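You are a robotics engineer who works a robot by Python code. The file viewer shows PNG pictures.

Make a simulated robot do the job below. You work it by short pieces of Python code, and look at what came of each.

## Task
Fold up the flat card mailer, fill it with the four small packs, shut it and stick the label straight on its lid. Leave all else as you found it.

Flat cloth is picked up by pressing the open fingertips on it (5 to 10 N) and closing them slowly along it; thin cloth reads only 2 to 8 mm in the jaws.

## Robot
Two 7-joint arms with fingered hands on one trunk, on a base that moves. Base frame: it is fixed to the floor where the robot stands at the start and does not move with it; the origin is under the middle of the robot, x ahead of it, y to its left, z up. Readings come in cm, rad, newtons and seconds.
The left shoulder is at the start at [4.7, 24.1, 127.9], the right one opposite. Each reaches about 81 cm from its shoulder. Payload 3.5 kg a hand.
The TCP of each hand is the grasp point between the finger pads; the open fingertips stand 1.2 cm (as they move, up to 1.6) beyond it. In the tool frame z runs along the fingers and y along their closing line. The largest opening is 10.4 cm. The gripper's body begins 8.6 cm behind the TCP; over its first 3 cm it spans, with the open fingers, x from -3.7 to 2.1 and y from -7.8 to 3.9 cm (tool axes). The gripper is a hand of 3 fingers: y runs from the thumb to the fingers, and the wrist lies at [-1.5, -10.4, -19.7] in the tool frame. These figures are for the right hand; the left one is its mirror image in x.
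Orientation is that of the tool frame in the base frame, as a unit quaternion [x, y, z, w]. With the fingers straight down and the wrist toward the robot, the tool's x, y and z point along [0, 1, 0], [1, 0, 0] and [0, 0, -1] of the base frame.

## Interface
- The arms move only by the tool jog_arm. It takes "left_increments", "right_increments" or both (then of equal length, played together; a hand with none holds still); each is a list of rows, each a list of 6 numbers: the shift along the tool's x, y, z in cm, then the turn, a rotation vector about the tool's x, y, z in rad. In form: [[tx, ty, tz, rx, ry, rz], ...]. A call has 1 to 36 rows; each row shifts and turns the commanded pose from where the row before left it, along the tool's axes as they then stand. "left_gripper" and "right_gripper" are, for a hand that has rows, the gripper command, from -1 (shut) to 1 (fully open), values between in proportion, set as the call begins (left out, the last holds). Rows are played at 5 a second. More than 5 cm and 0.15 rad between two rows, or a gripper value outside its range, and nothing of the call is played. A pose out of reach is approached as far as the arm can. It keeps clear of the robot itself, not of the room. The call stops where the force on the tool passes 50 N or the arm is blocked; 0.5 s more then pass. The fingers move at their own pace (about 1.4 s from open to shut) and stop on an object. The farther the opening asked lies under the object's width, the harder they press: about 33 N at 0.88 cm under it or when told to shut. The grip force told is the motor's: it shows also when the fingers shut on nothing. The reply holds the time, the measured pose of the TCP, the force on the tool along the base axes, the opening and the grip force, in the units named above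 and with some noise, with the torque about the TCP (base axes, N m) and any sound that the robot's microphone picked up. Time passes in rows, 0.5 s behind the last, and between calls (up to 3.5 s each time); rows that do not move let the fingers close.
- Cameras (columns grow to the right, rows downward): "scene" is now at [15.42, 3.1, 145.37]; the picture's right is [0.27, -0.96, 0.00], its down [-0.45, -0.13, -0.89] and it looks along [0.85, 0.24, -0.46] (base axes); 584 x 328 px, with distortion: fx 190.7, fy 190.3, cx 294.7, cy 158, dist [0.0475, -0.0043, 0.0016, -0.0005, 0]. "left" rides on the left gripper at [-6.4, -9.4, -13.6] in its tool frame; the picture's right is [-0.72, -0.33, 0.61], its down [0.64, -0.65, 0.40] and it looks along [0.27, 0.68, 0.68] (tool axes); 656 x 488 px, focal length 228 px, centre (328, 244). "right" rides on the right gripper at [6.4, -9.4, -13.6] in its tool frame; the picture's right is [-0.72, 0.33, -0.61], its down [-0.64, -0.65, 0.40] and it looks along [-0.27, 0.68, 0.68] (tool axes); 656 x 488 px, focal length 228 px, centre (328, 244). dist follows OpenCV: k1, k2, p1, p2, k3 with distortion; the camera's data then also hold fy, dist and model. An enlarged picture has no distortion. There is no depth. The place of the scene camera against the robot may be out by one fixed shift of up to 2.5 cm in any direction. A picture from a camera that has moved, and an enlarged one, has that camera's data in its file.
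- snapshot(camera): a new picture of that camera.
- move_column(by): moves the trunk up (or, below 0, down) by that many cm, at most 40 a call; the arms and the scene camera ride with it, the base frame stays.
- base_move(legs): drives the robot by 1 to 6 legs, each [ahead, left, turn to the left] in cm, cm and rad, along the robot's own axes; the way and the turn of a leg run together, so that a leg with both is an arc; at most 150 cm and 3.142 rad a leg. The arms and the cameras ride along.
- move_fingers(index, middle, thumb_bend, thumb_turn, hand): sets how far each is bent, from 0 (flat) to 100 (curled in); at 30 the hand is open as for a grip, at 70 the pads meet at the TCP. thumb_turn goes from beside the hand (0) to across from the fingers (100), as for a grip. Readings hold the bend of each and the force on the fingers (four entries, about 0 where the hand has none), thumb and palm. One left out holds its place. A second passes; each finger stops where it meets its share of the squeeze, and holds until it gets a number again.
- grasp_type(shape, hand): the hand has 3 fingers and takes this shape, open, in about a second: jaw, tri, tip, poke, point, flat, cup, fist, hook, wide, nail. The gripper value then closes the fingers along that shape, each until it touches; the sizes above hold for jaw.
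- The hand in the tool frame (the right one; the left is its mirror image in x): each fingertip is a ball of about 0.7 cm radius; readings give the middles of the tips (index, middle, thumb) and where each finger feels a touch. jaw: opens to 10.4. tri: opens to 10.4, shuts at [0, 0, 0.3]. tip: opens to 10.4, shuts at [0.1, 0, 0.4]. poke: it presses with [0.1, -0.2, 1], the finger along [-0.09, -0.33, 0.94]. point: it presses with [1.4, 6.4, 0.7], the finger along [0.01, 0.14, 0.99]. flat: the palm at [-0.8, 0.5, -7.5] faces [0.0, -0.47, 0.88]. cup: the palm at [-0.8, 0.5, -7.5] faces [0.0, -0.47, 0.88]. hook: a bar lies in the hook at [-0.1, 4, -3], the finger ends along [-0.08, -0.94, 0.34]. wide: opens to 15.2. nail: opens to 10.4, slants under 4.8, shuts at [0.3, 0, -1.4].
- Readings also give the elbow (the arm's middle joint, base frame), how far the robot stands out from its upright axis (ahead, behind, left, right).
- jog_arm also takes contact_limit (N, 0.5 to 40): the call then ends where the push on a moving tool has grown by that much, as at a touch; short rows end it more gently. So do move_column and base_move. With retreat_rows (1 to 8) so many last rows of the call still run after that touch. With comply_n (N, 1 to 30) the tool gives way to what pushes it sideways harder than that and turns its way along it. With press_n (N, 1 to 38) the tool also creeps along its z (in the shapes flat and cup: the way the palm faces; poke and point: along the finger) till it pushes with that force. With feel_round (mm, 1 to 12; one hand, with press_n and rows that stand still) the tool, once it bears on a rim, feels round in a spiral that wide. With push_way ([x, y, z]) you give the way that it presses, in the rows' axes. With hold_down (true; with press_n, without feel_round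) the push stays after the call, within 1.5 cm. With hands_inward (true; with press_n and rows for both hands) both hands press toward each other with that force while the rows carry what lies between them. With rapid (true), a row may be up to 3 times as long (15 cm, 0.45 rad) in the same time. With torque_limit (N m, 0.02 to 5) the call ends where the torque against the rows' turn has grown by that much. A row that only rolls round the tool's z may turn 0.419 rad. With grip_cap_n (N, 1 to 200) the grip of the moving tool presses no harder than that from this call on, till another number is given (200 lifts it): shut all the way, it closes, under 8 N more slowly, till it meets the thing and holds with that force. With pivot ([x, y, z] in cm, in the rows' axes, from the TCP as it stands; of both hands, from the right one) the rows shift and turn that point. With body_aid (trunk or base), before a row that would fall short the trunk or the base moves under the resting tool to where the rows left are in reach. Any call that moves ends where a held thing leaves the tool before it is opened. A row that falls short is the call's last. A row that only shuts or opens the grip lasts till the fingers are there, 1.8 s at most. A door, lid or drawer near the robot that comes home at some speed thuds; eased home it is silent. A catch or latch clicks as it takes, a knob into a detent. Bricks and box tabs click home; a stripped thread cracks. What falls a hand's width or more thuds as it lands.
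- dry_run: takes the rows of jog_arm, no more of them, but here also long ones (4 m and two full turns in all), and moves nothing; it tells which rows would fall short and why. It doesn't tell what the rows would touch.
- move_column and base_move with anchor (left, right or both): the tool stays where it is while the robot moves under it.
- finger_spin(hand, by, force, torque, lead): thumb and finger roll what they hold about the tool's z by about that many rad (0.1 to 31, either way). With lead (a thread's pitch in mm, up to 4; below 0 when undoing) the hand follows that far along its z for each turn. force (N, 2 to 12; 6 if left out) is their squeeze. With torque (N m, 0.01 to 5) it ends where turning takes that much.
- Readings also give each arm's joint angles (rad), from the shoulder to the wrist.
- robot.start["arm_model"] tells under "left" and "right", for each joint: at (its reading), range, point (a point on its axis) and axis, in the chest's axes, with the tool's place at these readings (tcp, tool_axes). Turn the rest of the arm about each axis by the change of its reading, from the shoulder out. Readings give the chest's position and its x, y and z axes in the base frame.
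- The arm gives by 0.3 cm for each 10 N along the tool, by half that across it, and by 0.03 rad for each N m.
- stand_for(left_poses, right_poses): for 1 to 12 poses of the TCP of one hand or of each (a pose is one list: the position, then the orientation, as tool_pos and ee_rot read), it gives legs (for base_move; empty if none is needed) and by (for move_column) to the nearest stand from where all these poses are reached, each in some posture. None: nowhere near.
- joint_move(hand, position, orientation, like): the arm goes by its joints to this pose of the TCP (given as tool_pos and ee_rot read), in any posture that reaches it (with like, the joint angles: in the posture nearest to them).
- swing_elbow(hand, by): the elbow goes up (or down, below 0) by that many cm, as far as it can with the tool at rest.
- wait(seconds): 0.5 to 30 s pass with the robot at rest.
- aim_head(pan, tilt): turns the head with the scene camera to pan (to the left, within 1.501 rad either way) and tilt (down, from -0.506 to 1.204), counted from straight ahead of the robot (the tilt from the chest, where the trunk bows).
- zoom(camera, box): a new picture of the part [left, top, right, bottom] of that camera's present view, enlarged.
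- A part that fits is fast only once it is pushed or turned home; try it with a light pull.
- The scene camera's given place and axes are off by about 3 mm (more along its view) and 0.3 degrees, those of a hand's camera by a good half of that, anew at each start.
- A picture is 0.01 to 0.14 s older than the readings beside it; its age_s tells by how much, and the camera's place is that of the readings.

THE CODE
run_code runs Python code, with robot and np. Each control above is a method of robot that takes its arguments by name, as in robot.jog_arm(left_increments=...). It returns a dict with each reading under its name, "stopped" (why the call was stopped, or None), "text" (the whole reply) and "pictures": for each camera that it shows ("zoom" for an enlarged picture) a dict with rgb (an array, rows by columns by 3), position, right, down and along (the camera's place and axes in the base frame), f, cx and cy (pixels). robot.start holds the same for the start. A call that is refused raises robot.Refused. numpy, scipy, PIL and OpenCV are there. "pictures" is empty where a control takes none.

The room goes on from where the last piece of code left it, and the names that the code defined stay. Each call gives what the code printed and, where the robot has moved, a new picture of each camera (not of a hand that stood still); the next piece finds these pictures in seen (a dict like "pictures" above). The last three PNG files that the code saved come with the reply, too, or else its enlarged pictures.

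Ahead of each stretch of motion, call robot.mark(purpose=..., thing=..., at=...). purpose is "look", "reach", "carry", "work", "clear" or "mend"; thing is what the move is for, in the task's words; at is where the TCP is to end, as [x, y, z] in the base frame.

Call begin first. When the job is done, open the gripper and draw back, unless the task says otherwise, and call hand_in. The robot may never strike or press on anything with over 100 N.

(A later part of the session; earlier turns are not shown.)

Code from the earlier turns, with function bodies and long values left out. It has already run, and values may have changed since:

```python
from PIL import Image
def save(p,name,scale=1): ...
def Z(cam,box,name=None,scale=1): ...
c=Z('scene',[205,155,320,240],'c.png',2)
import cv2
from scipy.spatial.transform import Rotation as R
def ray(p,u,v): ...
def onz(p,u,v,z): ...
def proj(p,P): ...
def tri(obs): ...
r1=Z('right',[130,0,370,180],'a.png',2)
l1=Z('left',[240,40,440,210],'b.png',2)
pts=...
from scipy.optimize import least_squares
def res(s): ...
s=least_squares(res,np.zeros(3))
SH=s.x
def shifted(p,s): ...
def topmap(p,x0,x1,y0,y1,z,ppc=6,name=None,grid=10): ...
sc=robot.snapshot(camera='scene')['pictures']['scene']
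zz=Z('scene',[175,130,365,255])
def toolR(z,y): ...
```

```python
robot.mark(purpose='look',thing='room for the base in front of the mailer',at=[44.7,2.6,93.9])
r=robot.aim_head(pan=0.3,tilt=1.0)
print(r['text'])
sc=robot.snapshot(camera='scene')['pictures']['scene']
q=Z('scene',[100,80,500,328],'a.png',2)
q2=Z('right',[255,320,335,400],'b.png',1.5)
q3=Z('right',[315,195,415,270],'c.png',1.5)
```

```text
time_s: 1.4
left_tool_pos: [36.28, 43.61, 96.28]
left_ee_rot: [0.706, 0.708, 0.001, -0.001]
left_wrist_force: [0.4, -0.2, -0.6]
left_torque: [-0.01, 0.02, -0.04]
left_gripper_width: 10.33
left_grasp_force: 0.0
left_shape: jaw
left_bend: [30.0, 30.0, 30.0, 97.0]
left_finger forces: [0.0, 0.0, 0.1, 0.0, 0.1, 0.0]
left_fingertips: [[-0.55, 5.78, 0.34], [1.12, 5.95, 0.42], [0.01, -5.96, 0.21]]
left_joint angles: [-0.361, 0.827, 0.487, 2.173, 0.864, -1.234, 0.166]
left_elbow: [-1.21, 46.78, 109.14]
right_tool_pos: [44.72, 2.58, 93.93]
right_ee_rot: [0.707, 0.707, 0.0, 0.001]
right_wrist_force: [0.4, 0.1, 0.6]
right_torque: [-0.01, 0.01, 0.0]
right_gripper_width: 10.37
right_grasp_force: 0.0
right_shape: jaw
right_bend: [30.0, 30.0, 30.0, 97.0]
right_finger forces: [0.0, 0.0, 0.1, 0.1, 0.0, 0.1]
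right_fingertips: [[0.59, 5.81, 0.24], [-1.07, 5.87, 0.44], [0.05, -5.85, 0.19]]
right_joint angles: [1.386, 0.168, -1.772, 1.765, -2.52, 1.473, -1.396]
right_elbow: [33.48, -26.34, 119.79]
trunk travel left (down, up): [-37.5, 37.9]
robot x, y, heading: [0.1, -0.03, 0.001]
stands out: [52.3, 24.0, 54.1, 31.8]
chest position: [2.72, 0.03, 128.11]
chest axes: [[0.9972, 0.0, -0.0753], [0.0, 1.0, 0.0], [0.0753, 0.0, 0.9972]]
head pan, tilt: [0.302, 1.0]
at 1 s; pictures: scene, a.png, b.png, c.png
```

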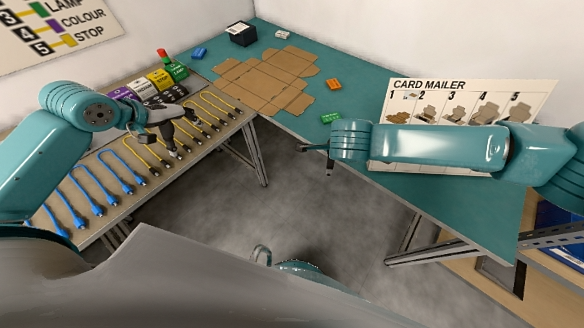

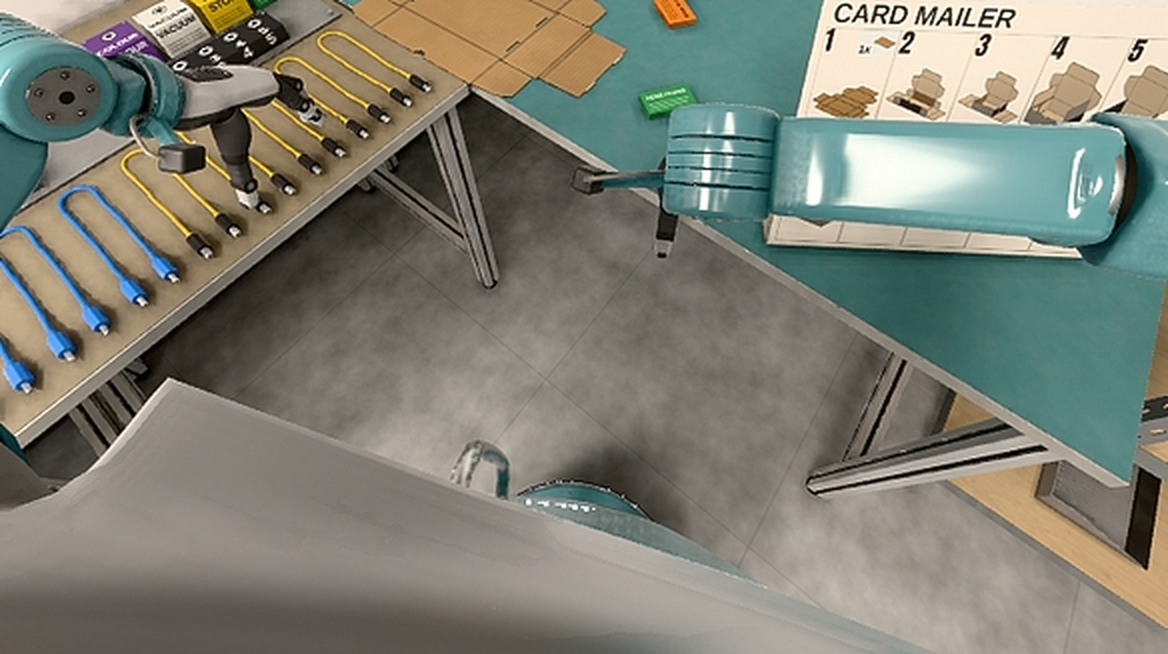

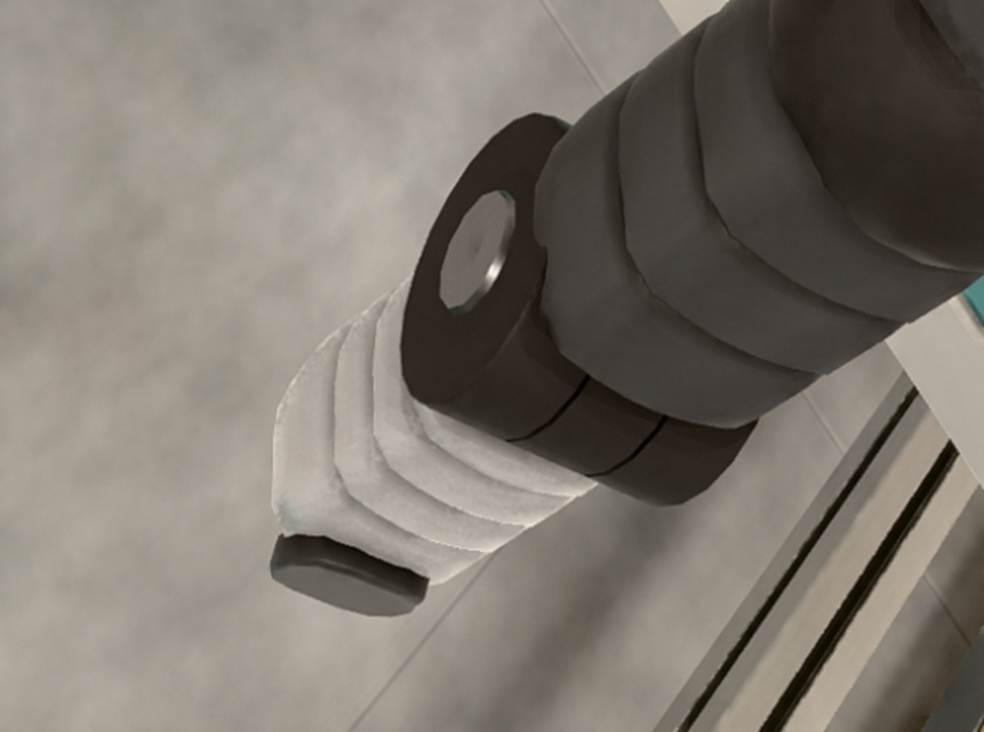

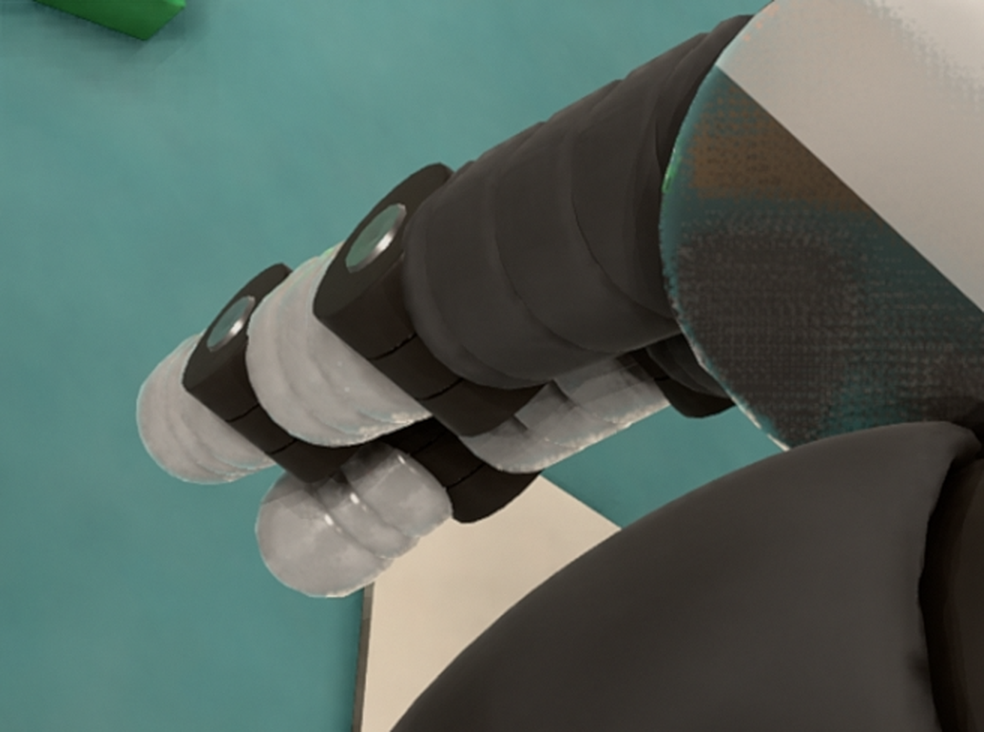

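```python
qs=shifted(q,SH)
print('leg side',onz(qs,488/2,288/2,0),'leg teal',onz(qs,812/2,487/2,0))
K0=onz(qs,470/2,87/2,80); print('corner',K0)
e1=onz(qs,1125/2,478/2,80); e2=onz(qs,20/2,432/2,80); print(e1,e2,np.arctan2(*(K0-e1)[1::-1])-np.pi/2,np.arctan2(*(K0-e2)[1::-1]))
print('card base',onz(qs,765/2,244/2,80),onz(qs,1080/2,256/2,80))
rp=robot.snapshot(camera='right')['pictures']['right']
s0=shifted(robot.start['pictures']['scene'],SH)
print('card top left',tri([(rp,510,163),(s0,377,200.5)]))
for zb in (15,20,25,30,35):
    print(zb,[np.linalg.norm(onz(rp,u/2,v/2,zb)[:2]).round(1) for u,v in [(0,915),(150,883),(297,975)]])
AM=robot.start['arm_model']
def fk(side,qj):
    m=AM[side];Rm=np.eye(3);t=np.zeros(3);P=[];A=[]
    for i in range(7):
        p=np.array(m['point'][i]);a=np.array(m['axis'][i]);a=a/np.linalg.norm(a)
        P.append(Rm@p+t);A.append(Rm@a)
        Ri=R.from_rotvec(a*(qj[i]-m['at'][i])).as_matrix()
        t=Rm@(p-Ri@p)+t;Rm=Rm@Ri
    return Rm@np.array(m['tcp'])+t,Rm@np.array(m['tool_axes']).T,np.array(P),np.array(A)
for sd in ('left','right'):
    p,Rm,P,A=fk(sd,np.zeros(7));print(sd,p,'\n',Rm,'\n',np.c_[P,A])
```

```text
leg side [65.05 45.51  0.  ] leg teal [ 40.09 -48.36   0.  ]
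corner [67.13 37.95 80.  ]
[ 34.75 -49.56  80.  ] [ 4.15 63.64 80.  ] -0.3544094302929308 -0.38725314980015096
card base [ 51.75 -11.07  80.  ] [ 62.19 -50.6   80.  ]
card top left (array([ 66.54,  -7.26, 106.49]), [0.04, 0.04])
15 [np.float64(23.6), np.float64(23.5), np.float64(24.0)]
20 [np.float64(24.0), np.float64(24.2), np.float64(24.0)]
25 [np.float64(24.5), np.float64(24.9), np.float64(24.2)]
30 [np.float64(25.0), np.float64(25.6), np.float64(24.4)]
35 [np.float64(25.5), np.float64(26.3), np.float64(24.7)]
left [ -1.52  22.54 -80.04] 
 [[-0.   0.8 -0.6]
 [ 1.   0.  -0. ]
 [-0.  -0.6 -0.8]] 
 [[  2.    17.35   0.     0.    -1.     0.  ]
 [  2.    24.05   0.     1.     0.     0.  ]
 [  2.    24.06  -9.05  -0.    -0.     1.  ]
 [  4.88  24.05 -30.17   0.    -1.    -0.  ]
 [  2.01  24.05 -39.08   0.    -0.     1.  ]
 [  2.01  24.05 -58.01   0.    -1.    -0.  ]
 [  2.01  24.05 -63.51  -0.    -0.     1.  ]]
right [ -1.52 -22.53 -80.04] 
 [[ 0.   0.8 -0.6]
 [ 1.  -0.   0. ]
 [ 0.  -0.6 -0.8]] 
 [[  2.   -17.35   0.     0.    -1.     0.  ]
 [  2.   -24.05   0.    -1.     0.    -0.  ]
 [  2.   -24.05  -9.05   0.     0.    -1.  ]
 [  4.88 -24.04 -30.16  -0.    -1.    -0.  ]
 [  2.   -24.04 -39.07   0.     0.    -1.  ]
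 [  2.01 -24.04 -58.    -0.    -1.     0.  ]
 [  2.   -24.04 -63.5    0.     0.    -1.  ]]
at 1 s; pictures: none, as the robot has not moved
```

```python
st=r
def pose(sd,s=None):
    s=s or st
    return np.array(s[sd+'_tool_pos'],float),R.from_quat(s[sd+'_ee_rot'])
def tips(sd,s=None):
    s=s or st
    p,Rr=pose(sd,s);return p+Rr.apply(np.array(s[sd+'_fingertips']))
def around(cam,P,half,name=None,scale=1.5,marks=None,rad=None):
    p=robot.snapshot(camera=cam)['pictures'][cam]
    if cam=='scene': p=shifted(p,SH)
    u,v=proj(p,P)[0];H,W=p['rgb'].shape[:2];hh=half*H/W
    u=min(max(u,half),W-half);v=min(max(v,hh),H-hh)
    z=Z(cam,[int(u-half),int(v-hh),int(u+half),int(v+hh)])
    if cam=='scene': z=shifted(z,SH)
    if name:
        im=cv2.resize(np.asarray(z['rgb']).astype('uint8'),None,fx=scale,fy=scale,interpolation=cv2.INTER_CUBIC)
        if marks is not None:
            for M in np.atleast_2d(marks):
                a=(proj(z,M)[0]+0.5)*scale-0.5;d=(M-z['position'])@z['along']
                cv2.circle(im,(int(a[0]),int(a[1])),int(rad*z['f']*scale/d) if rad else 3,(255,0,0),1)
        Image.fromarray(im).save(name)
    return z
T=tips('left')
z1=around('scene',T.mean(0),36,'a.png',2,T,0.7)
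z2=around('left',T[2],45,'b.png',1.2,T,0.7)
T=tips('right')
z3=around('right',T[2],45,'c.png',1.2,T,0.7)
```

```text
at 1 s; pictures: a.png, b.png, c.png
```

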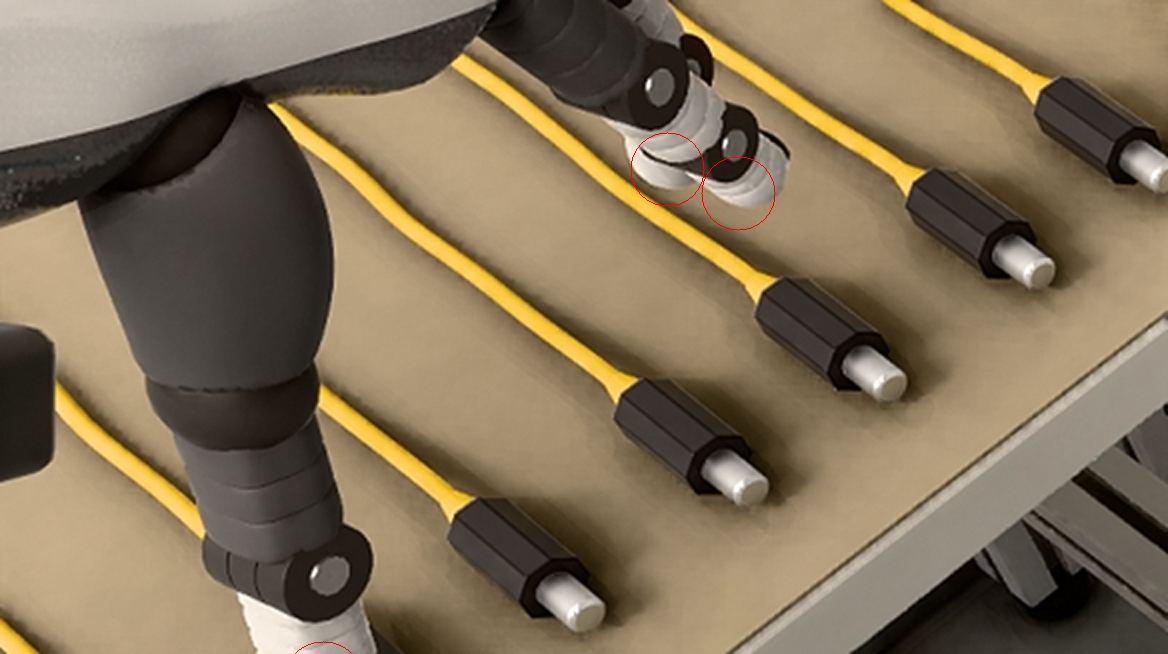

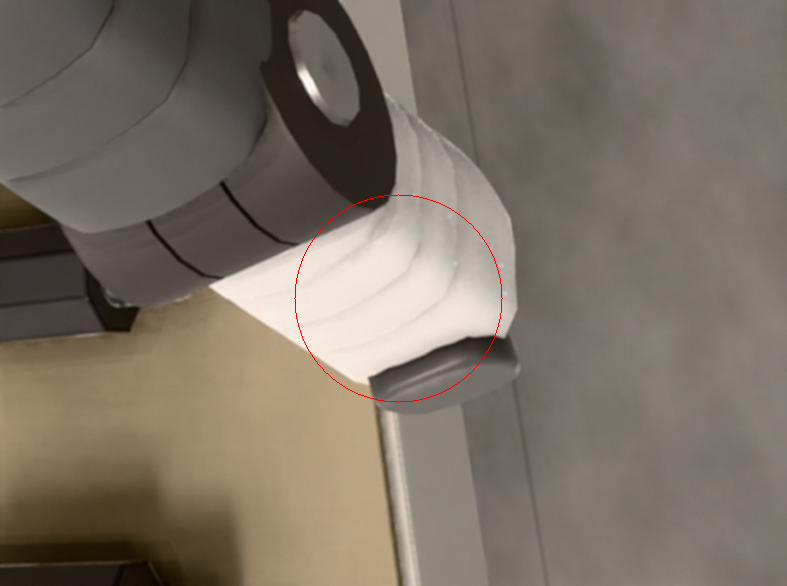

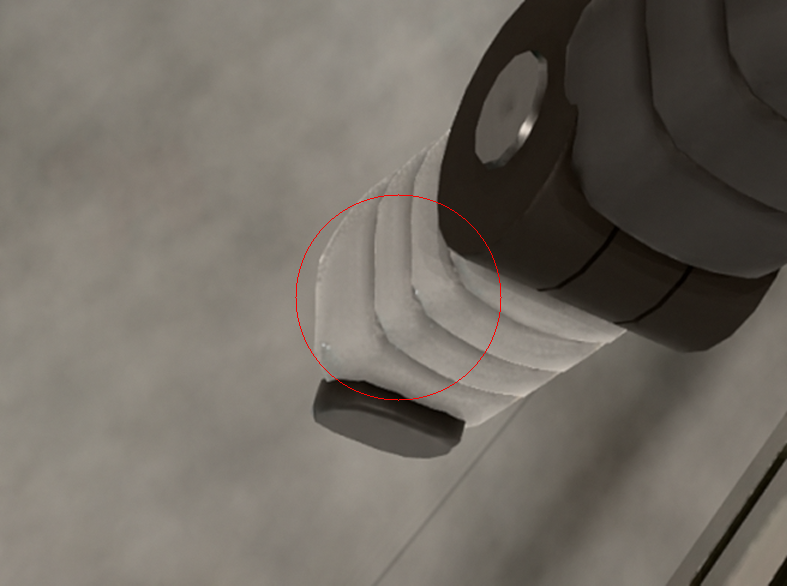

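```python
LO=np.array([r_[0] for r_ in AM['left']['range']]);HI=np.array([r_[1] for r_ in AM['left']['range']])
p0,R0,_,_=fk('left',np.zeros(7)); W0=np.array([2.0,24.05,-58.01]); WT=R0.T@(W0-p0)
EV=np.array([2.88,0,-30.17]);FV=np.array([-2.88,0,-27.84]);S0=np.array([2,24.05,0.])
MY=np.diag([1,-1,1.]);MX=np.diag([-1,1,1.])
def Ry(a): return R.from_rotvec([0,a,0]).as_matrix()
q4s=np.linspace(0.21,2.52,400);d4=np.array([np.linalg.norm(EV+Ry(-a)@FV) for a in q4s])
def chest(s=None):
    s=s or st
    return np.array(s['chest position'],float),np.array(s['chest axes'],float).T
def iks(sd,p,Rr,ch=None,n=72):
    cp,cR=ch or chest()
    pl=cR.T@(np.array(p)-cp);Rl=cR.T@Rr.as_matrix()
    if sd=='right': pl=MY@pl;Rl=MY@Rl@MX
    W=pl+Rl@WT-S0;d=np.linalg.norm(W)
    if d>d4[0] or d<d4[-1]: return [],d
    q4=np.interp(-d,-d4,q4s);w=EV+Ry(-q4)@FV
    Ra=R.align_vectors([W/d],[w/np.linalg.norm(w)])[0]
    Rs=R.from_rotvec(np.outer(np.linspace(0,2*np.pi,n,endpoint=False),W/d))*Ra
    e=Rs.as_euler('YXZ');Rw=(Rs*R.from_rotvec([0,-q4,0])).inv()*R.from_matrix(Rl@R0.T)
    w_=Rw.as_euler('ZYZ');out=[]
    wrap=lambda a:(a+np.pi)%(2*np.pi)-np.pi
    El=Rs.apply(EV)+S0
    for i in range(n):
        for sh in ([-e[i,0],e[i,1],e[i,2]],[wrap(-e[i,0]+np.pi),wrap(np.pi-e[i,1]),wrap(e[i,2]+np.pi)]):
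            for wr in ([w_[i,0],-w_[i,1],w_[i,2]],[wrap(w_[i,0]+np.pi),w_[i,1],wrap(w_[i,2]+np.pi)]):
                qq=np.array(sh+[q4]+wr);m=min((qq-LO).min(),(HI-qq).min())
                if m>0:
                    E=El[i] if sd=='left' else MY@El[i]
                    out.append((qq,cp+cR@E,m))
    return out,d
for sd in ('left','right'):
    o,d=iks(sd,*pose(sd));qn=np.array(st[sd+'_joint angles']);b=min(o,key=lambda x:np.abs(x[0]-qn).max());print(b,qn,d)
TH=-0.342
def mkframe(o,th):
    return np.array(o,float),R.from_rotvec([0,0,th])
TF=mkframe([67.3,38.4,80],TH)
def Tp(*a): return TF[0]+TF[1].apply(np.array(a if len(a)==3 else a[0],float))
def Tinv(P): return TF[1].inv().apply(np.array(P,float)-TF[0])
def ori(az,pitch=0,roll=0):
    # az: heading of tool y in table frame (deg); pitch: z leans toward that heading; roll about that heading
    return R.from_euler('z',az,degrees=True)*R.from_euler('x',roll,degrees=True)*R.from_euler('y',-pitch,degrees=True)*R.from_matrix([[0,1,0],[1,0,0],[0,0,-1.]])
def chest_at(a,b,hd,z=128.1,f=2.7,tilt=0.075):
    Rz=TF[1]*R.from_euler('z',hd,degrees=True)
    c=Tp(a,b,0)+Rz.apply([f,0,0]);c[2]=z
    return c,(Rz*R.from_rotvec([0,tilt,0])).as_matrix()
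TH_=np.array([0,-6,0.2])
keys={'L scoop front':('left',[0,14,1],TH_,ori(0,50)),'L front over':('left',[11,14,7],TH_,ori(0,40)),'R hold':('right',[17,6,0],[0,0,1],ori(80,0)),
'L hold':('left',[13,12,0],[0,0,1],ori(0,0)),'R scoop flap':('right',[38,-7,1],TH_,ori(75,50)),'R scoop side':('right',[13,-16,1],TH_,ori(80,50)),'R side top':('right',[15,0,14],TH_,ori(90,20)),'R pinch':('right',[15,0,3],[0,0,0],ori(90,0))}
for stand in [(-24,-21,20,128),(-24,-21,20,118),(-28,-21,25,118),(-24,-21,35,118),(-22,-19,35,123)]:
    ch=chest_at(*stand);print(stand)
    for k,(sd,pt,off,Rr) in keys.items():
        Rw=TF[1]*Rr;p=Tp(pt)-Rw.apply(off);o,d=iks(sd,p,Rw,ch)
        if o:
            b=max(o,key=lambda x:x[2]);print('  ',k,round(d,1),len(o),b[0],Tinv(b[1]).round(0),round(b[2],2))
        else: print('  ',k,round(d,1),'none')
```

```text
(array([-0.36,  0.82,  0.49,  2.18,  0.86, -1.24,  0.17]), array([ -1.22,  47.06, 109.12]), np.float64(0.3358161068364778)) [-0.36  0.83  0.49  2.17  0.86 -1.23  0.17] 32.06431835191083
(array([ 1.37,  0.17, -1.75,  1.77, -2.54,  1.49, -1.41]), array([ 33.6 , -26.34, 119.09]), np.float64(0.3238769203116898)) [ 1.39  0.17 -1.77  1.76 -2.52  1.47 -1.4 ] 41.33492473245961
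(-24, -21, 20, 128)
   L scoop front 40.6 69 [-0.43  0.56 -0.23  1.8   0.35  0.35  0.02] [-43.  14.  24.] 0.71
   L front over 38.4 63 [-0.1   0.26 -0.08  1.9   0.73 -0.4  -0.49] [-33.  10.  19.] 0.61
   R hold 54.1 53 [ 1.05 -0.03 -1.59  0.96  1.02 -0.6   0.07] [ 11. -30.  31.] 0.37
   L hold 42.0 49 [ 0.22  0.42 -0.46  1.73  0.35 -1.03  0.15] [-25.  16.  20.] 0.78
   R scoop flap 61.8 none
   R scoop side 44.5 62 [ 0.05  0.52 -0.62  1.6  -0.74  0.52  1.08] [ -5. -54.  21.] 0.91
   R side top 44.9 60 [ 1.21  0.3  -1.55  1.58  1.01 -0.48  0.17] [ 16. -39.  35.] 0.7
   R pinch 49.0 56 [ 1.05  0.22 -1.57  1.34  1.05 -0.68 -0.05] [ 13. -37.  31.] 0.62
(-24, -21, 20, 118)
   L scoop front 31.6 64 [-0.51  0.08  0.26  2.2   1.55 -0.53 -1.34] [-42.   1.  11.] 0.32
   L front over 31.7 57 [-0.02  0.06  0.1   2.19  0.62 -0.86 -0.47] [-28.   5.   8.] 0.32
   R hold 49.8 56 [ 1.23  0.08 -1.57  1.29  1.02 -0.8   0.27] [ 15. -32.  26.] 0.48
   L hold 36.4 53 [ 0.22  0.13 -0.12  1.99  0.27 -1.48 -0.14] [-22.   9.   9.] 0.52
   R scoop flap 56.3 106 [ 0.96  0.29 -1.02  0.72 -0.35  0.65  1.14] [ 13. -40.  20.] 0.68
   R scoop side 36.5 62 [-0.14  0.15 -0.1   1.99  1.48 -0.93 -1.3 ] [-13. -47.   8.] 0.52
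   R side top 42.2 57 [ 1.47  0.34 -1.58  1.72  1.13 -0.56  0.32] [ 18. -39.  33.] 0.74
   R pinch 44.7 58 [ 1.23  0.29 -1.54  1.59  1.1  -0.85  0.12] [ 16. -38.  26.] 0.69
(-28, -21, 25, 118)
   L scoop front 34.1 61 [-0.29  0.06  0.13  2.09  1.31 -0.56 -1.17] [-42.   1.   9.] 0.42
   L front over 36.4 53 [ 0.18  0.13 -0.12  1.99  0.52 -0.77 -0.32] [-30.   9.   8.] 0.52
   R hold 50.2 56 [ 1.28  0.19 -1.6   1.26  1.12 -0.74  0.22] [ 13. -32.  27.] 0.59
   L hold 41.7 55 [ 0.64  0.47 -0.74  1.75  0.52 -1.22  0.34] [-24.  21.  15.] 0.77
   R scoop flap 57.8 106 [ 0.93  0.11 -0.03  0.45  1.79 -0.97 -1.85] [ 10. -33.  20.] 0.41
   R scoop side 37.7 63 [-0.1   0.21 -0.01  1.94  1.56 -0.9  -1.3 ] [-13. -47.   8.] 0.58
   R side top 42.9 58 [ 1.25  0.43 -1.26  1.69  1.18 -0.74  0.06] [ 15. -39.  28.] 0.83
   R pinch 45.4 56 [ 1.28  0.41 -1.56  1.56  1.2  -0.78  0.05] [ 15. -38.  28.] 0.81
(-24, -21, 35, 118)
   L scoop front 34.7 63 [-0.25  0.1   0.02  2.07  1.33 -0.61 -1.19] [-41.   0.   9.] 0.45
   L front over 37.0 57 [ 0.24  0.18 -0.31  1.97  0.55 -0.74 -0.27] [-30.  10.   9.] 0.54
   R hold 44.1 56 [ 1.23  0.45 -1.58  1.63  0.84 -0.83  0.59] [ 21. -32.  26.] 0.85
   L hold 42.1 56 [ 0.7   0.39 -0.87  1.73  0.55 -1.21  0.3 ] [-24.  20.  16.] 0.79
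   R scoop flap 51.2 104 [ 0.78  0.78 -1.05  1.2   0.16  0.44  0.84] [ 18. -45.  21.] 1.16
   R scoop side 32.9 60 [-0.39  0.08  0.2   2.14  1.57 -0.93 -1.37] [-14. -47.  10.] 0.37
   R side top 36.0 56 [ 0.58  0.14 -0.42  2.01  0.71 -1.41 -0.2 ] [  9. -31.  13.] 0.5
   R pinch 38.9 58 [ 0.57  0.37 -0.7   1.88  0.72 -1.35 -0.11] [ 12. -36.  14.] 0.63
(-22, -19, 35, 123)
   L scoop front 37.3 64 [-0.34  0.16 -0.06  1.95  1.66 -0.5  -1.56] [-42.   2.  14.] 0.56
   L front over 37.6 59 [ 0.1   0.18 -0.33  1.94  0.58 -0.6  -0.38] [-32.   9.  13.] 0.57
   R hold 43.8 55 [ 1.12  0.46 -1.61  1.64  0.68 -0.78  0.66] [ 22. -31.  28.] 0.86
   L hold 42.2 54 [ 0.63  0.42 -0.98  1.72  0.46 -1.09  0.39] [-24.  21.  19.] 0.79
   R scoop flap 52.0 103 [ 0.58  0.7  -0.84  1.13 -0.05  0.53  0.87] [ 17. -43.  22.] 1.1
   R scoop side 36.1 61 [-0.48  0.15  0.15  2.01  1.8  -0.85 -1.66] [-12. -48.  16.] 0.51
   R side top 34.6 57 [ 0.37  0.11 -0.38  2.07  0.65 -1.36 -0.33] [  6. -31.  15.] 0.44
   R pinch 38.7 57 [ 0.3   0.22 -0.51  1.89  0.55 -1.36 -0.34] [  6. -35.  14.] 0.62
at 1 s; pictures: none, as the robot has not moved
```

```python
def leg_to(P,hd):
    x,y,h=st['robot x, y, heading'];d=R.from_rotvec([0,0,-h]).apply([P[0]-x,P[1]-y,0]);th=hd-h
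    d=R.from_rotvec([0,0,-th/2]).apply(d)/np.sinc(th/2/np.pi)
    return [float(d[0]),float(d[1]),float(th)]
def show(r,sides=('left','right')):
    global st
    st=r
    print('t',r['time_s'],'stopped:',r['stopped'])
    known=set(robot.start.keys())
    for k in r:
        if k not in known: print('  +',k,r[k])
    for sd in sides:
        p,Rr=pose(sd,r)
        print(' ',sd,'T',Tinv(p),'F',TF[1].inv().apply(r[sd+'_wrist_force']).round(1),'w',r[sd+'_gripper_width'],'g',r[sd+'_grasp_force'],r[sd+'_shape'],r[sd+'_bend'],'ff',r[sd+'_finger forces'])
        print('     tips',Tinv(tips(sd,r)).round(2).tolist(),'elb',Tinv(r[sd+'_elbow']).round(0),'q',np.array(r[sd+'_joint angles']))
P=Tp(-24,-21.5,0);lg=leg_to(P,TH+np.radians(35));print(P,lg)
robot.mark(purpose='reach',thing='flat card mailer',at=[80,40,94])
r=robot.base_move(legs=[lg]);show(r);print(r['robot x, y, heading'],r['chest position'])
r=robot.aim_head(pan=0.05,tilt=0.85);st=r
```

```text
[37.48 26.19 80.  ] [40.68897321322537, 21.020086367942696, 0.2678652381980153]
t 4.4 stopped: None
  left T [-19.3   34.73  16.27] F [ 0.2  0.2 -0.8] w 10.33 g 0.2 jaw [30.0, 30.0, 30.0, 97.0] ff [0.0, 0.1, 0.0, 0.0, 0.0, 0.1]
     tips [[-14.24, 37.58, 15.93], [-15.05, 39.05, 15.86], [-24.19, 31.33, 16.06]] elb [-52.  16.  29.] q [-0.36  0.83  0.49  2.17  0.86 -1.23  0.17]
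  right T [10.95  5.82 13.96] F [ 0.2 -0.   0.2] w 10.37 g 0.0 jaw [30.0, 30.0, 30.0, 97.0] ff [0.0, 0.0, 0.0, 0.1, 0.0, 0.1]
     tips [[15.39, 9.62, 13.71], [16.38, 8.29, 13.51], [6.12, 2.52, 13.78]] elb [ 18. -24.  39.] q [ 1.39  0.17 -1.77  1.76 -2.52  1.47 -1.4 ]
[37.21, 26.12, 0.263] [39.81, 26.75, 128.09]
at 6 s; pictures: scene, right, left
```

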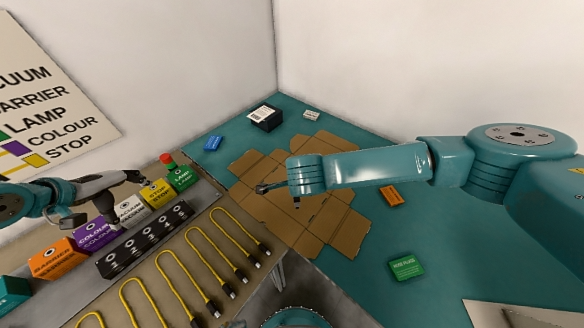

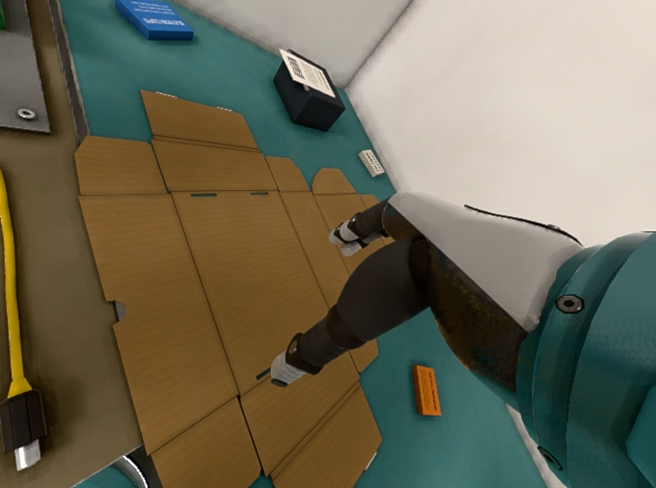

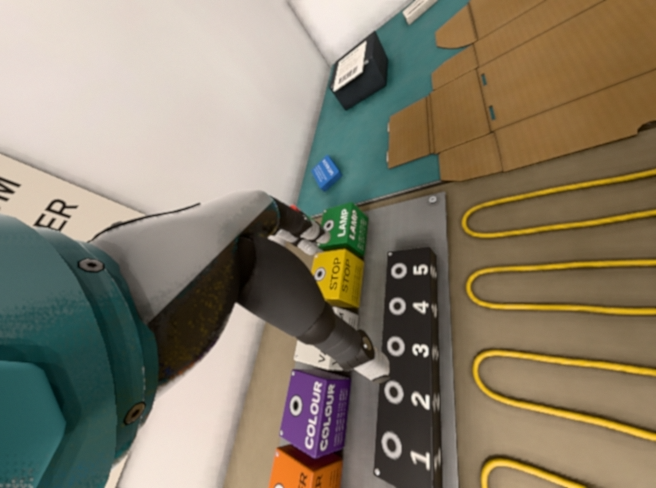

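```python
def tmap(p,a0,a1,b0,b1,h=0.3,ppc=20,name=None,grid=5,F=None):
    F=F or TF
    xs=a1-np.arange(int((a1-a0)*ppc))/ppc;ys=b1-np.arange(int((b1-b0)*ppc))/ppc
    X,Y=np.meshgrid(xs,ys,indexing='ij')
    P=F[0]+F[1].apply(np.stack([X.ravel(),Y.ravel(),np.full(X.size,h)],1))
    uv=proj(p,P).reshape(X.shape+(2,)).astype('float32')
    dep=((P-np.array(p['position']))@np.array(p['along'])).reshape(X.shape);uv[dep<1]=-10
    im=cv2.remap(np.asarray(p['rgb']).astype('uint8'),uv[...,0],uv[...,1],cv2.INTER_CUBIC)
    if grid:
        for x in np.arange(np.ceil(a0/grid)*grid,a1,grid):
            for y in np.arange(np.ceil(b0/grid)*grid,b1,grid):
                cv2.drawMarker(im,(int(round((b1-y)*ppc)),int(round((a1-x)*ppc))),(255,255,255),cv2.MARKER_CROSS,7,1)
            cv2.putText(im,'%g'%x,(2,int((a1-x)*ppc)+4),0,0.45,(255,0,0),1)
        for y in np.arange(np.ceil(b0/grid)*grid,b1,grid):
            cv2.putText(im,'%g'%y,(int((b1-y)*ppc)-8,12),0,0.45,(255,0,0),1)
    if name: Image.fromarray(im).save(name)
    return im
pr=seen['right'];pl=seen['left'];ps=shifted(seen['scene'],R.from_rotvec([0,0,0.263]).apply(SH))
_=tmap(pr,-5,55,-20,42,0.1,18,'a.png');_=tmap(pl,-5,55,-20,42,0.1,18,'b.png')
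SH0=SH.copy();SH=R.from_rotvec([0,0,0.263]).apply(SH0)
zs=shifted(Z('scene',[190,120,440,270]),SH);_=tmap(zs,-5,55,-20,42,0.1,18,'c.png')
```

```text
at 6 s; pictures: a.png, b.png, c.png
```

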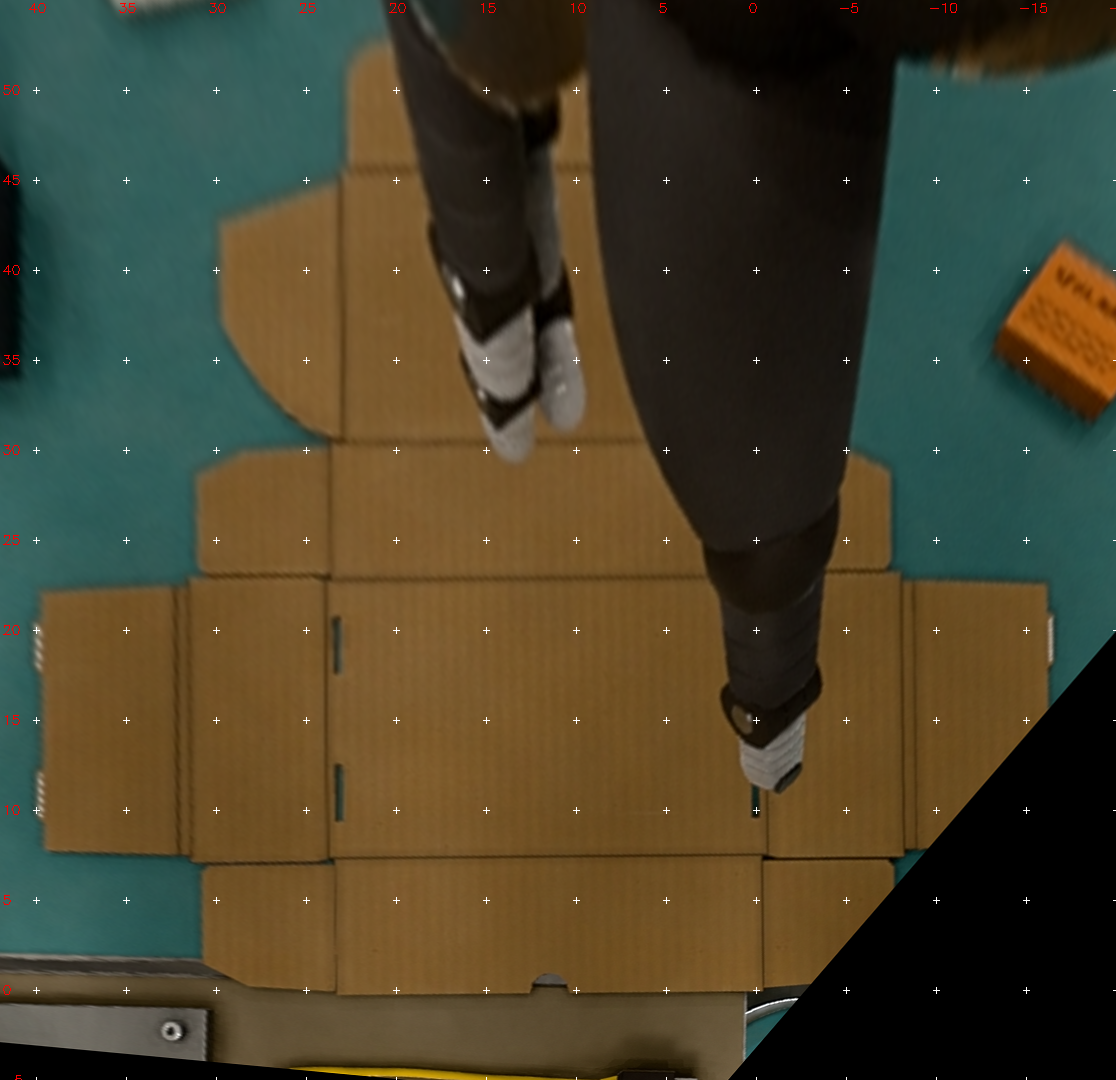

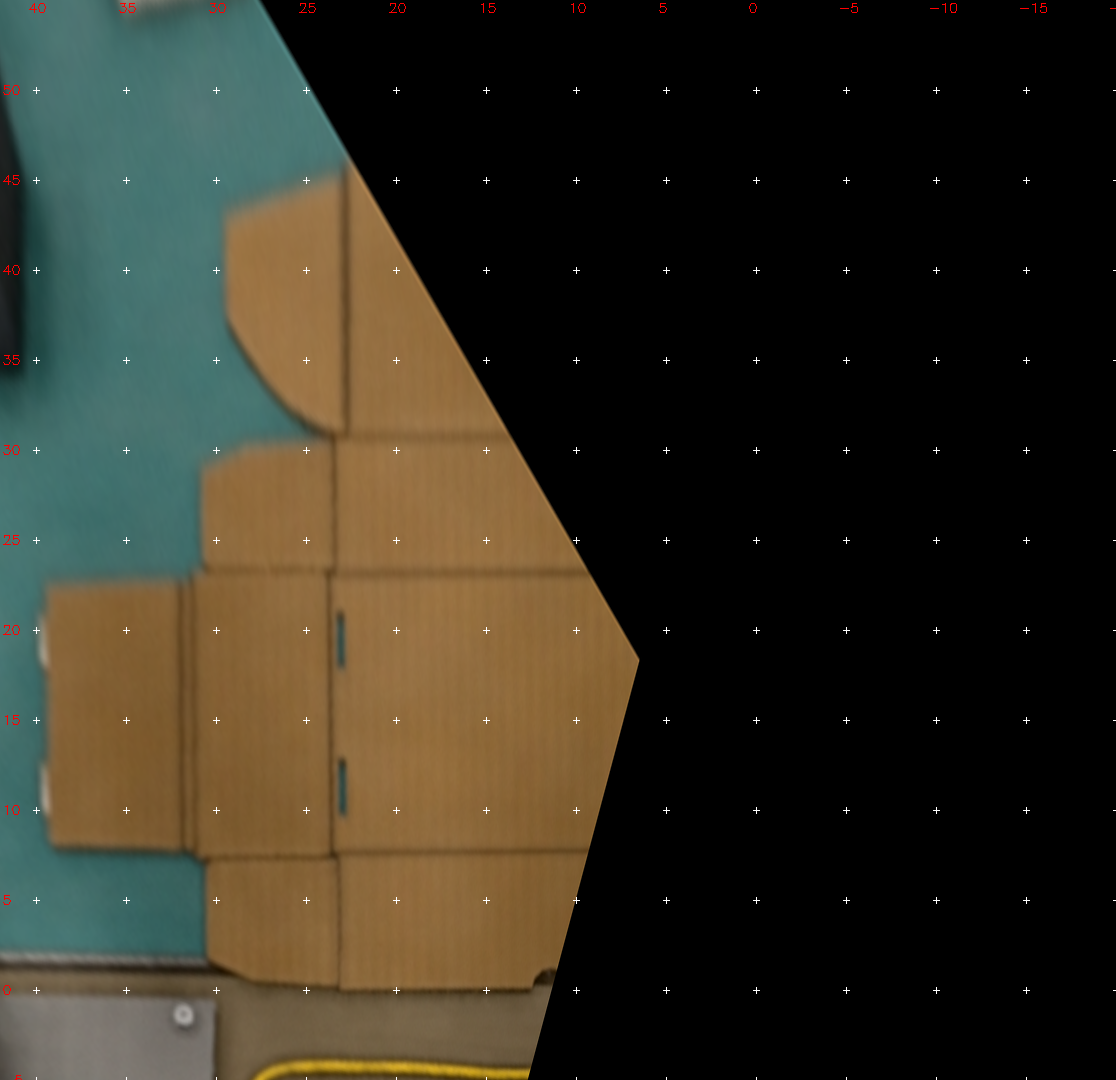

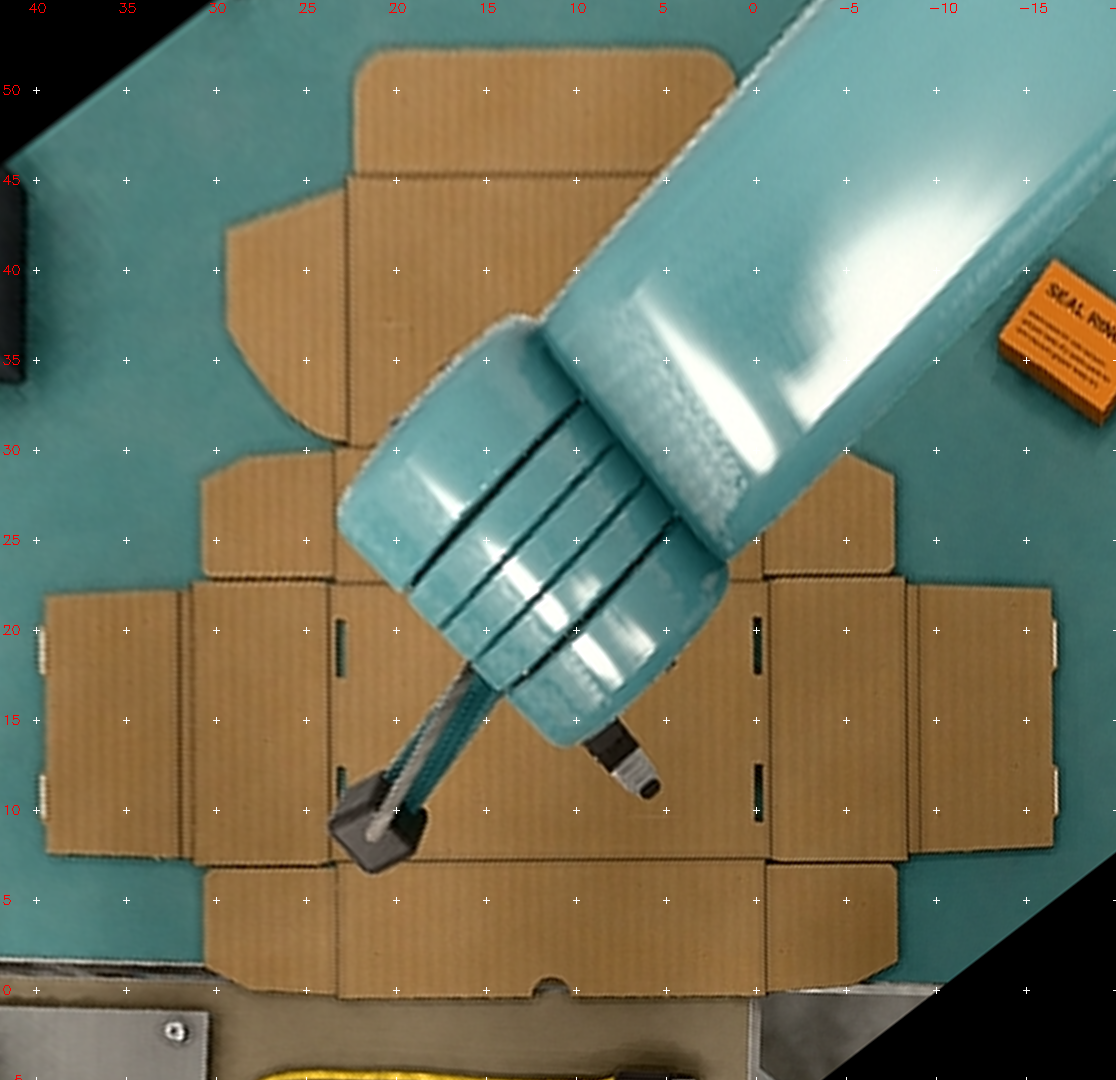

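```python
z1=around('right',Tp(0,8,0),85,'a.png',1.6)
z2=around('right',Tp(0,0,0),60,'b.png',1.6)
z3=around('scene',Tp(3,-3,0),45,'c.png',2)
```

```text
at 6 s; pictures: a.png, b.png, c.png
```

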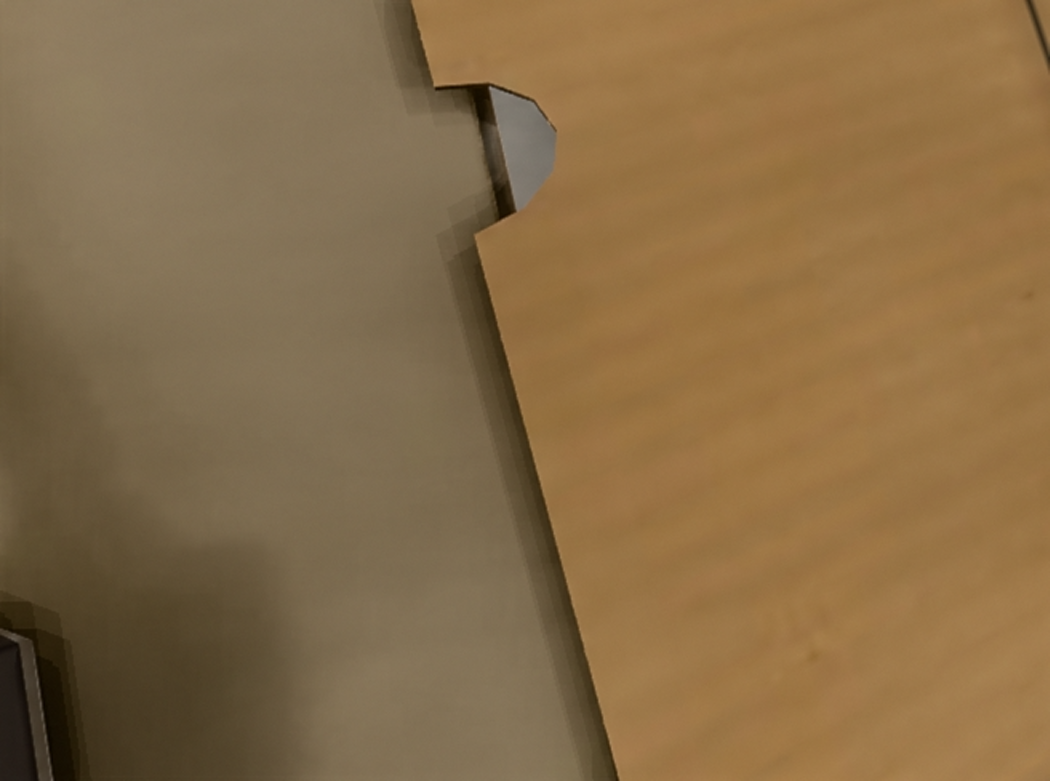

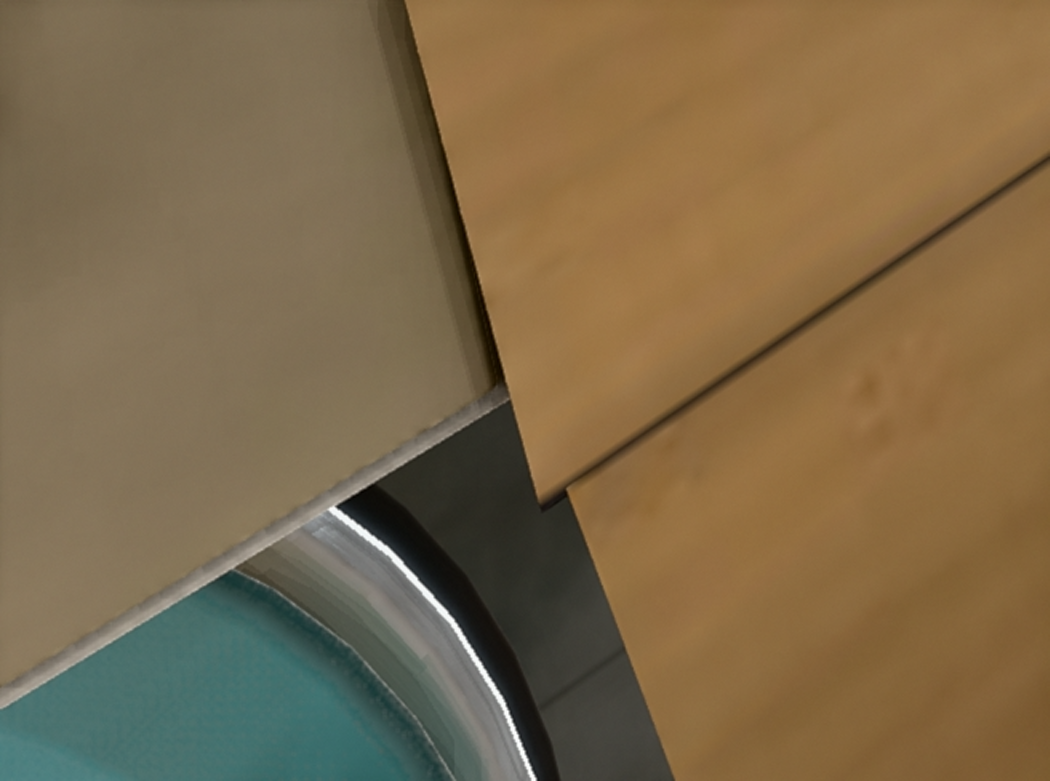

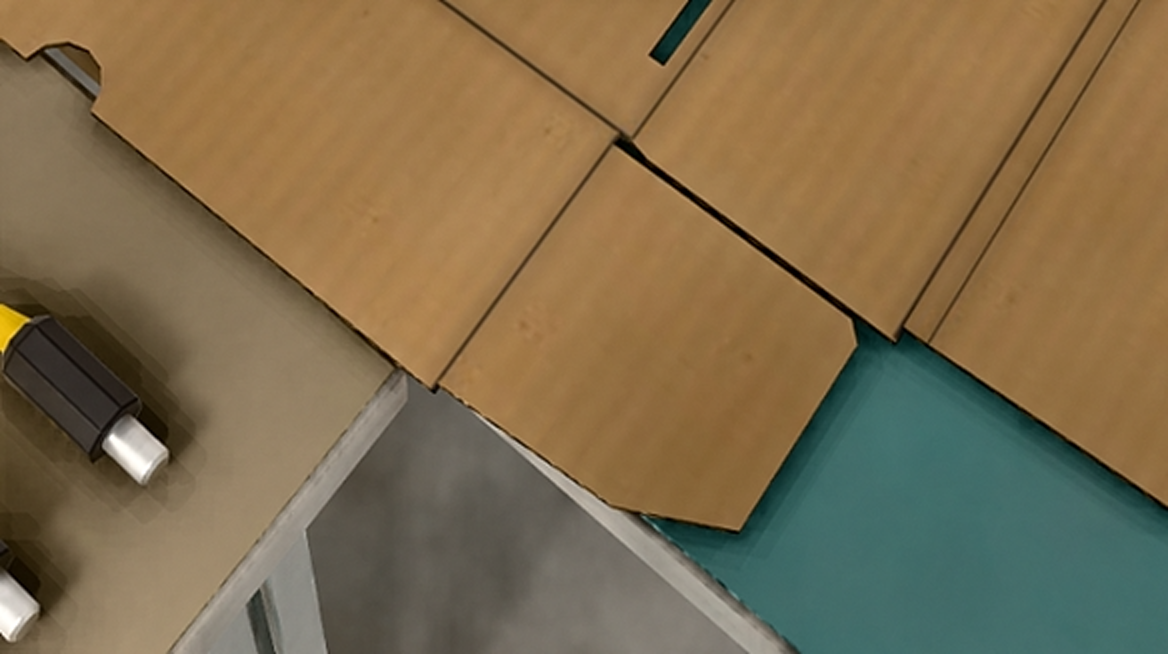

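```python
from scipy.spatial.transform import Slerp
from scipy.interpolate import PchipInterpolator
def W(pt,Rr,off=(0,0,0),F=None):
    F=F or TF
    Rw=F[1]*Rr;return (F[0]+F[1].apply(np.array(pt,float))-Rw.apply(np.array(off,float)),Rw)
def resample(wps,step=3.5,rstep=0.13,n=None,off=(0,0,0),smooth=True):
    off=np.array(off,float)
    P=np.array([w[0]+w[1].apply(off) for w in wps]);Q=R.concatenate([w[1] for w in wps])
    c=[max(np.linalg.norm(wps[i+1][0]-wps[i][0])/step,np.linalg.norm(P[i+1]-P[i])/step,(Q[i].inv()*Q[i+1]).magnitude()/rstep,1e-3) for i in range(len(P)-1)]
    s=np.r_[0,np.cumsum(c)];n=n or max(1,int(np.ceil(s[-1]-1e-6)))
    t=np.linspace(0,s[-1],n+1)
    Pi=PchipInterpolator(s,P)(t) if (smooth and len(P)>2) else np.stack([np.interp(t,s,P[:,k]) for k in range(3)],1)
    Qi=Slerp(s,Q)(t)
    return [(Pi[i]-Qi[i].apply(off),Qi[i]) for i in range(n+1)]
def torows(ps):
    return [[round(float(x),4) for x in np.r_[a[1].inv().apply(b[0]-a[0]),(a[1].inv()*b[1]).as_rotvec()]] for a,b in zip(ps[:-1],ps[1:])]
def plan(L=None,Rt=None,step=3.5,rstep=0.13,offL=(0,0,0),offR=(0,0,0),smooth=True,n=None):
    w={}
    if L: w['left']=([pose('left')]+list(L),offL)
    if Rt: w['right']=([pose('right')]+list(Rt),offR)
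    n=n or max(len(resample(v[0],step,rstep,None,v[1],smooth))-1 for v in w.values())
    while True:
        out={k:resample(v[0],step,rstep,n,v[1],smooth) for k,v in w.items()}
        rows={k:np.array(torows(v)) for k,v in out.items()}
        if all(np.linalg.norm(r_[:,:3],axis=1).max()<4.95 and np.linalg.norm(r_[:,3:],axis=1).max()<0.149 for r_ in rows.values()): break
        n+=1
    return {k+'_increments':v.tolist() for k,v in rows.items()}
def dry(**kw):
    r=robot.dry_run(**{k:v for k,v in kw.items() if k.endswith('increments')});print('DRY:',r['text']);return r
def drylong(sd,wps):
    return dry(**{sd+'_increments':torows([pose(sd)]+list(wps))})
def go(rows,**kw):
    r=robot.jog_arm(**rows,**kw);show(r,[k[:-11] for k in rows]);return r
def mark(p,thing,w):
    robot.mark(purpose=p,thing=thing,at=[round(float(x),1) for x in (w[0] if isinstance(w,tuple) else w)])
NT=np.array([0,-2.9,-0.5])
seqR=[W([19.5,9,2],ori(85,0),[0,0,1]),W([19.5,9,0],ori(85,0),[0,0,1]),W([25,0,8],ori(85,10)),W([37,-7.5,1],ori(80,35),NT),W([35,-2,5],ori(80,45),NT),W([22,0,14],ori(80,50,40),NT),W([15,-10,12],ori(70,30),NT),W([15,-17,1],ori(85,30),NT),W([15,-1,14],ori(90,20),NT),W([15,0,3],ori(90,0))]
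drylong('right',seqR)
drylong('left',[W([-2,16.5,4],ori(0,28),NT),W([-1,16.5,1],ori(0,28),NT),W([2,16.5,5],ori(0,35),NT),W([10,16.5,6],ori(0,40),NT),W([12,12,14],ori(0,10)),W([14,12,1],ori(0,0))])
```

```text
DRY: every row is in reach
right fingertips at the last pose, as now bent (base frame): [[82.9, 39.0, 82.7], [84.5, 38.6, 82.6], [79.5, 27.8, 82.8]]
DRY: every row is in reach
left fingertips at the last pose, as now bent (base frame): [[89.7, 42.5, 80.7], [90.4, 44.0, 80.6], [78.9, 46.9, 80.8]]
at 6 s; pictures: scene
```

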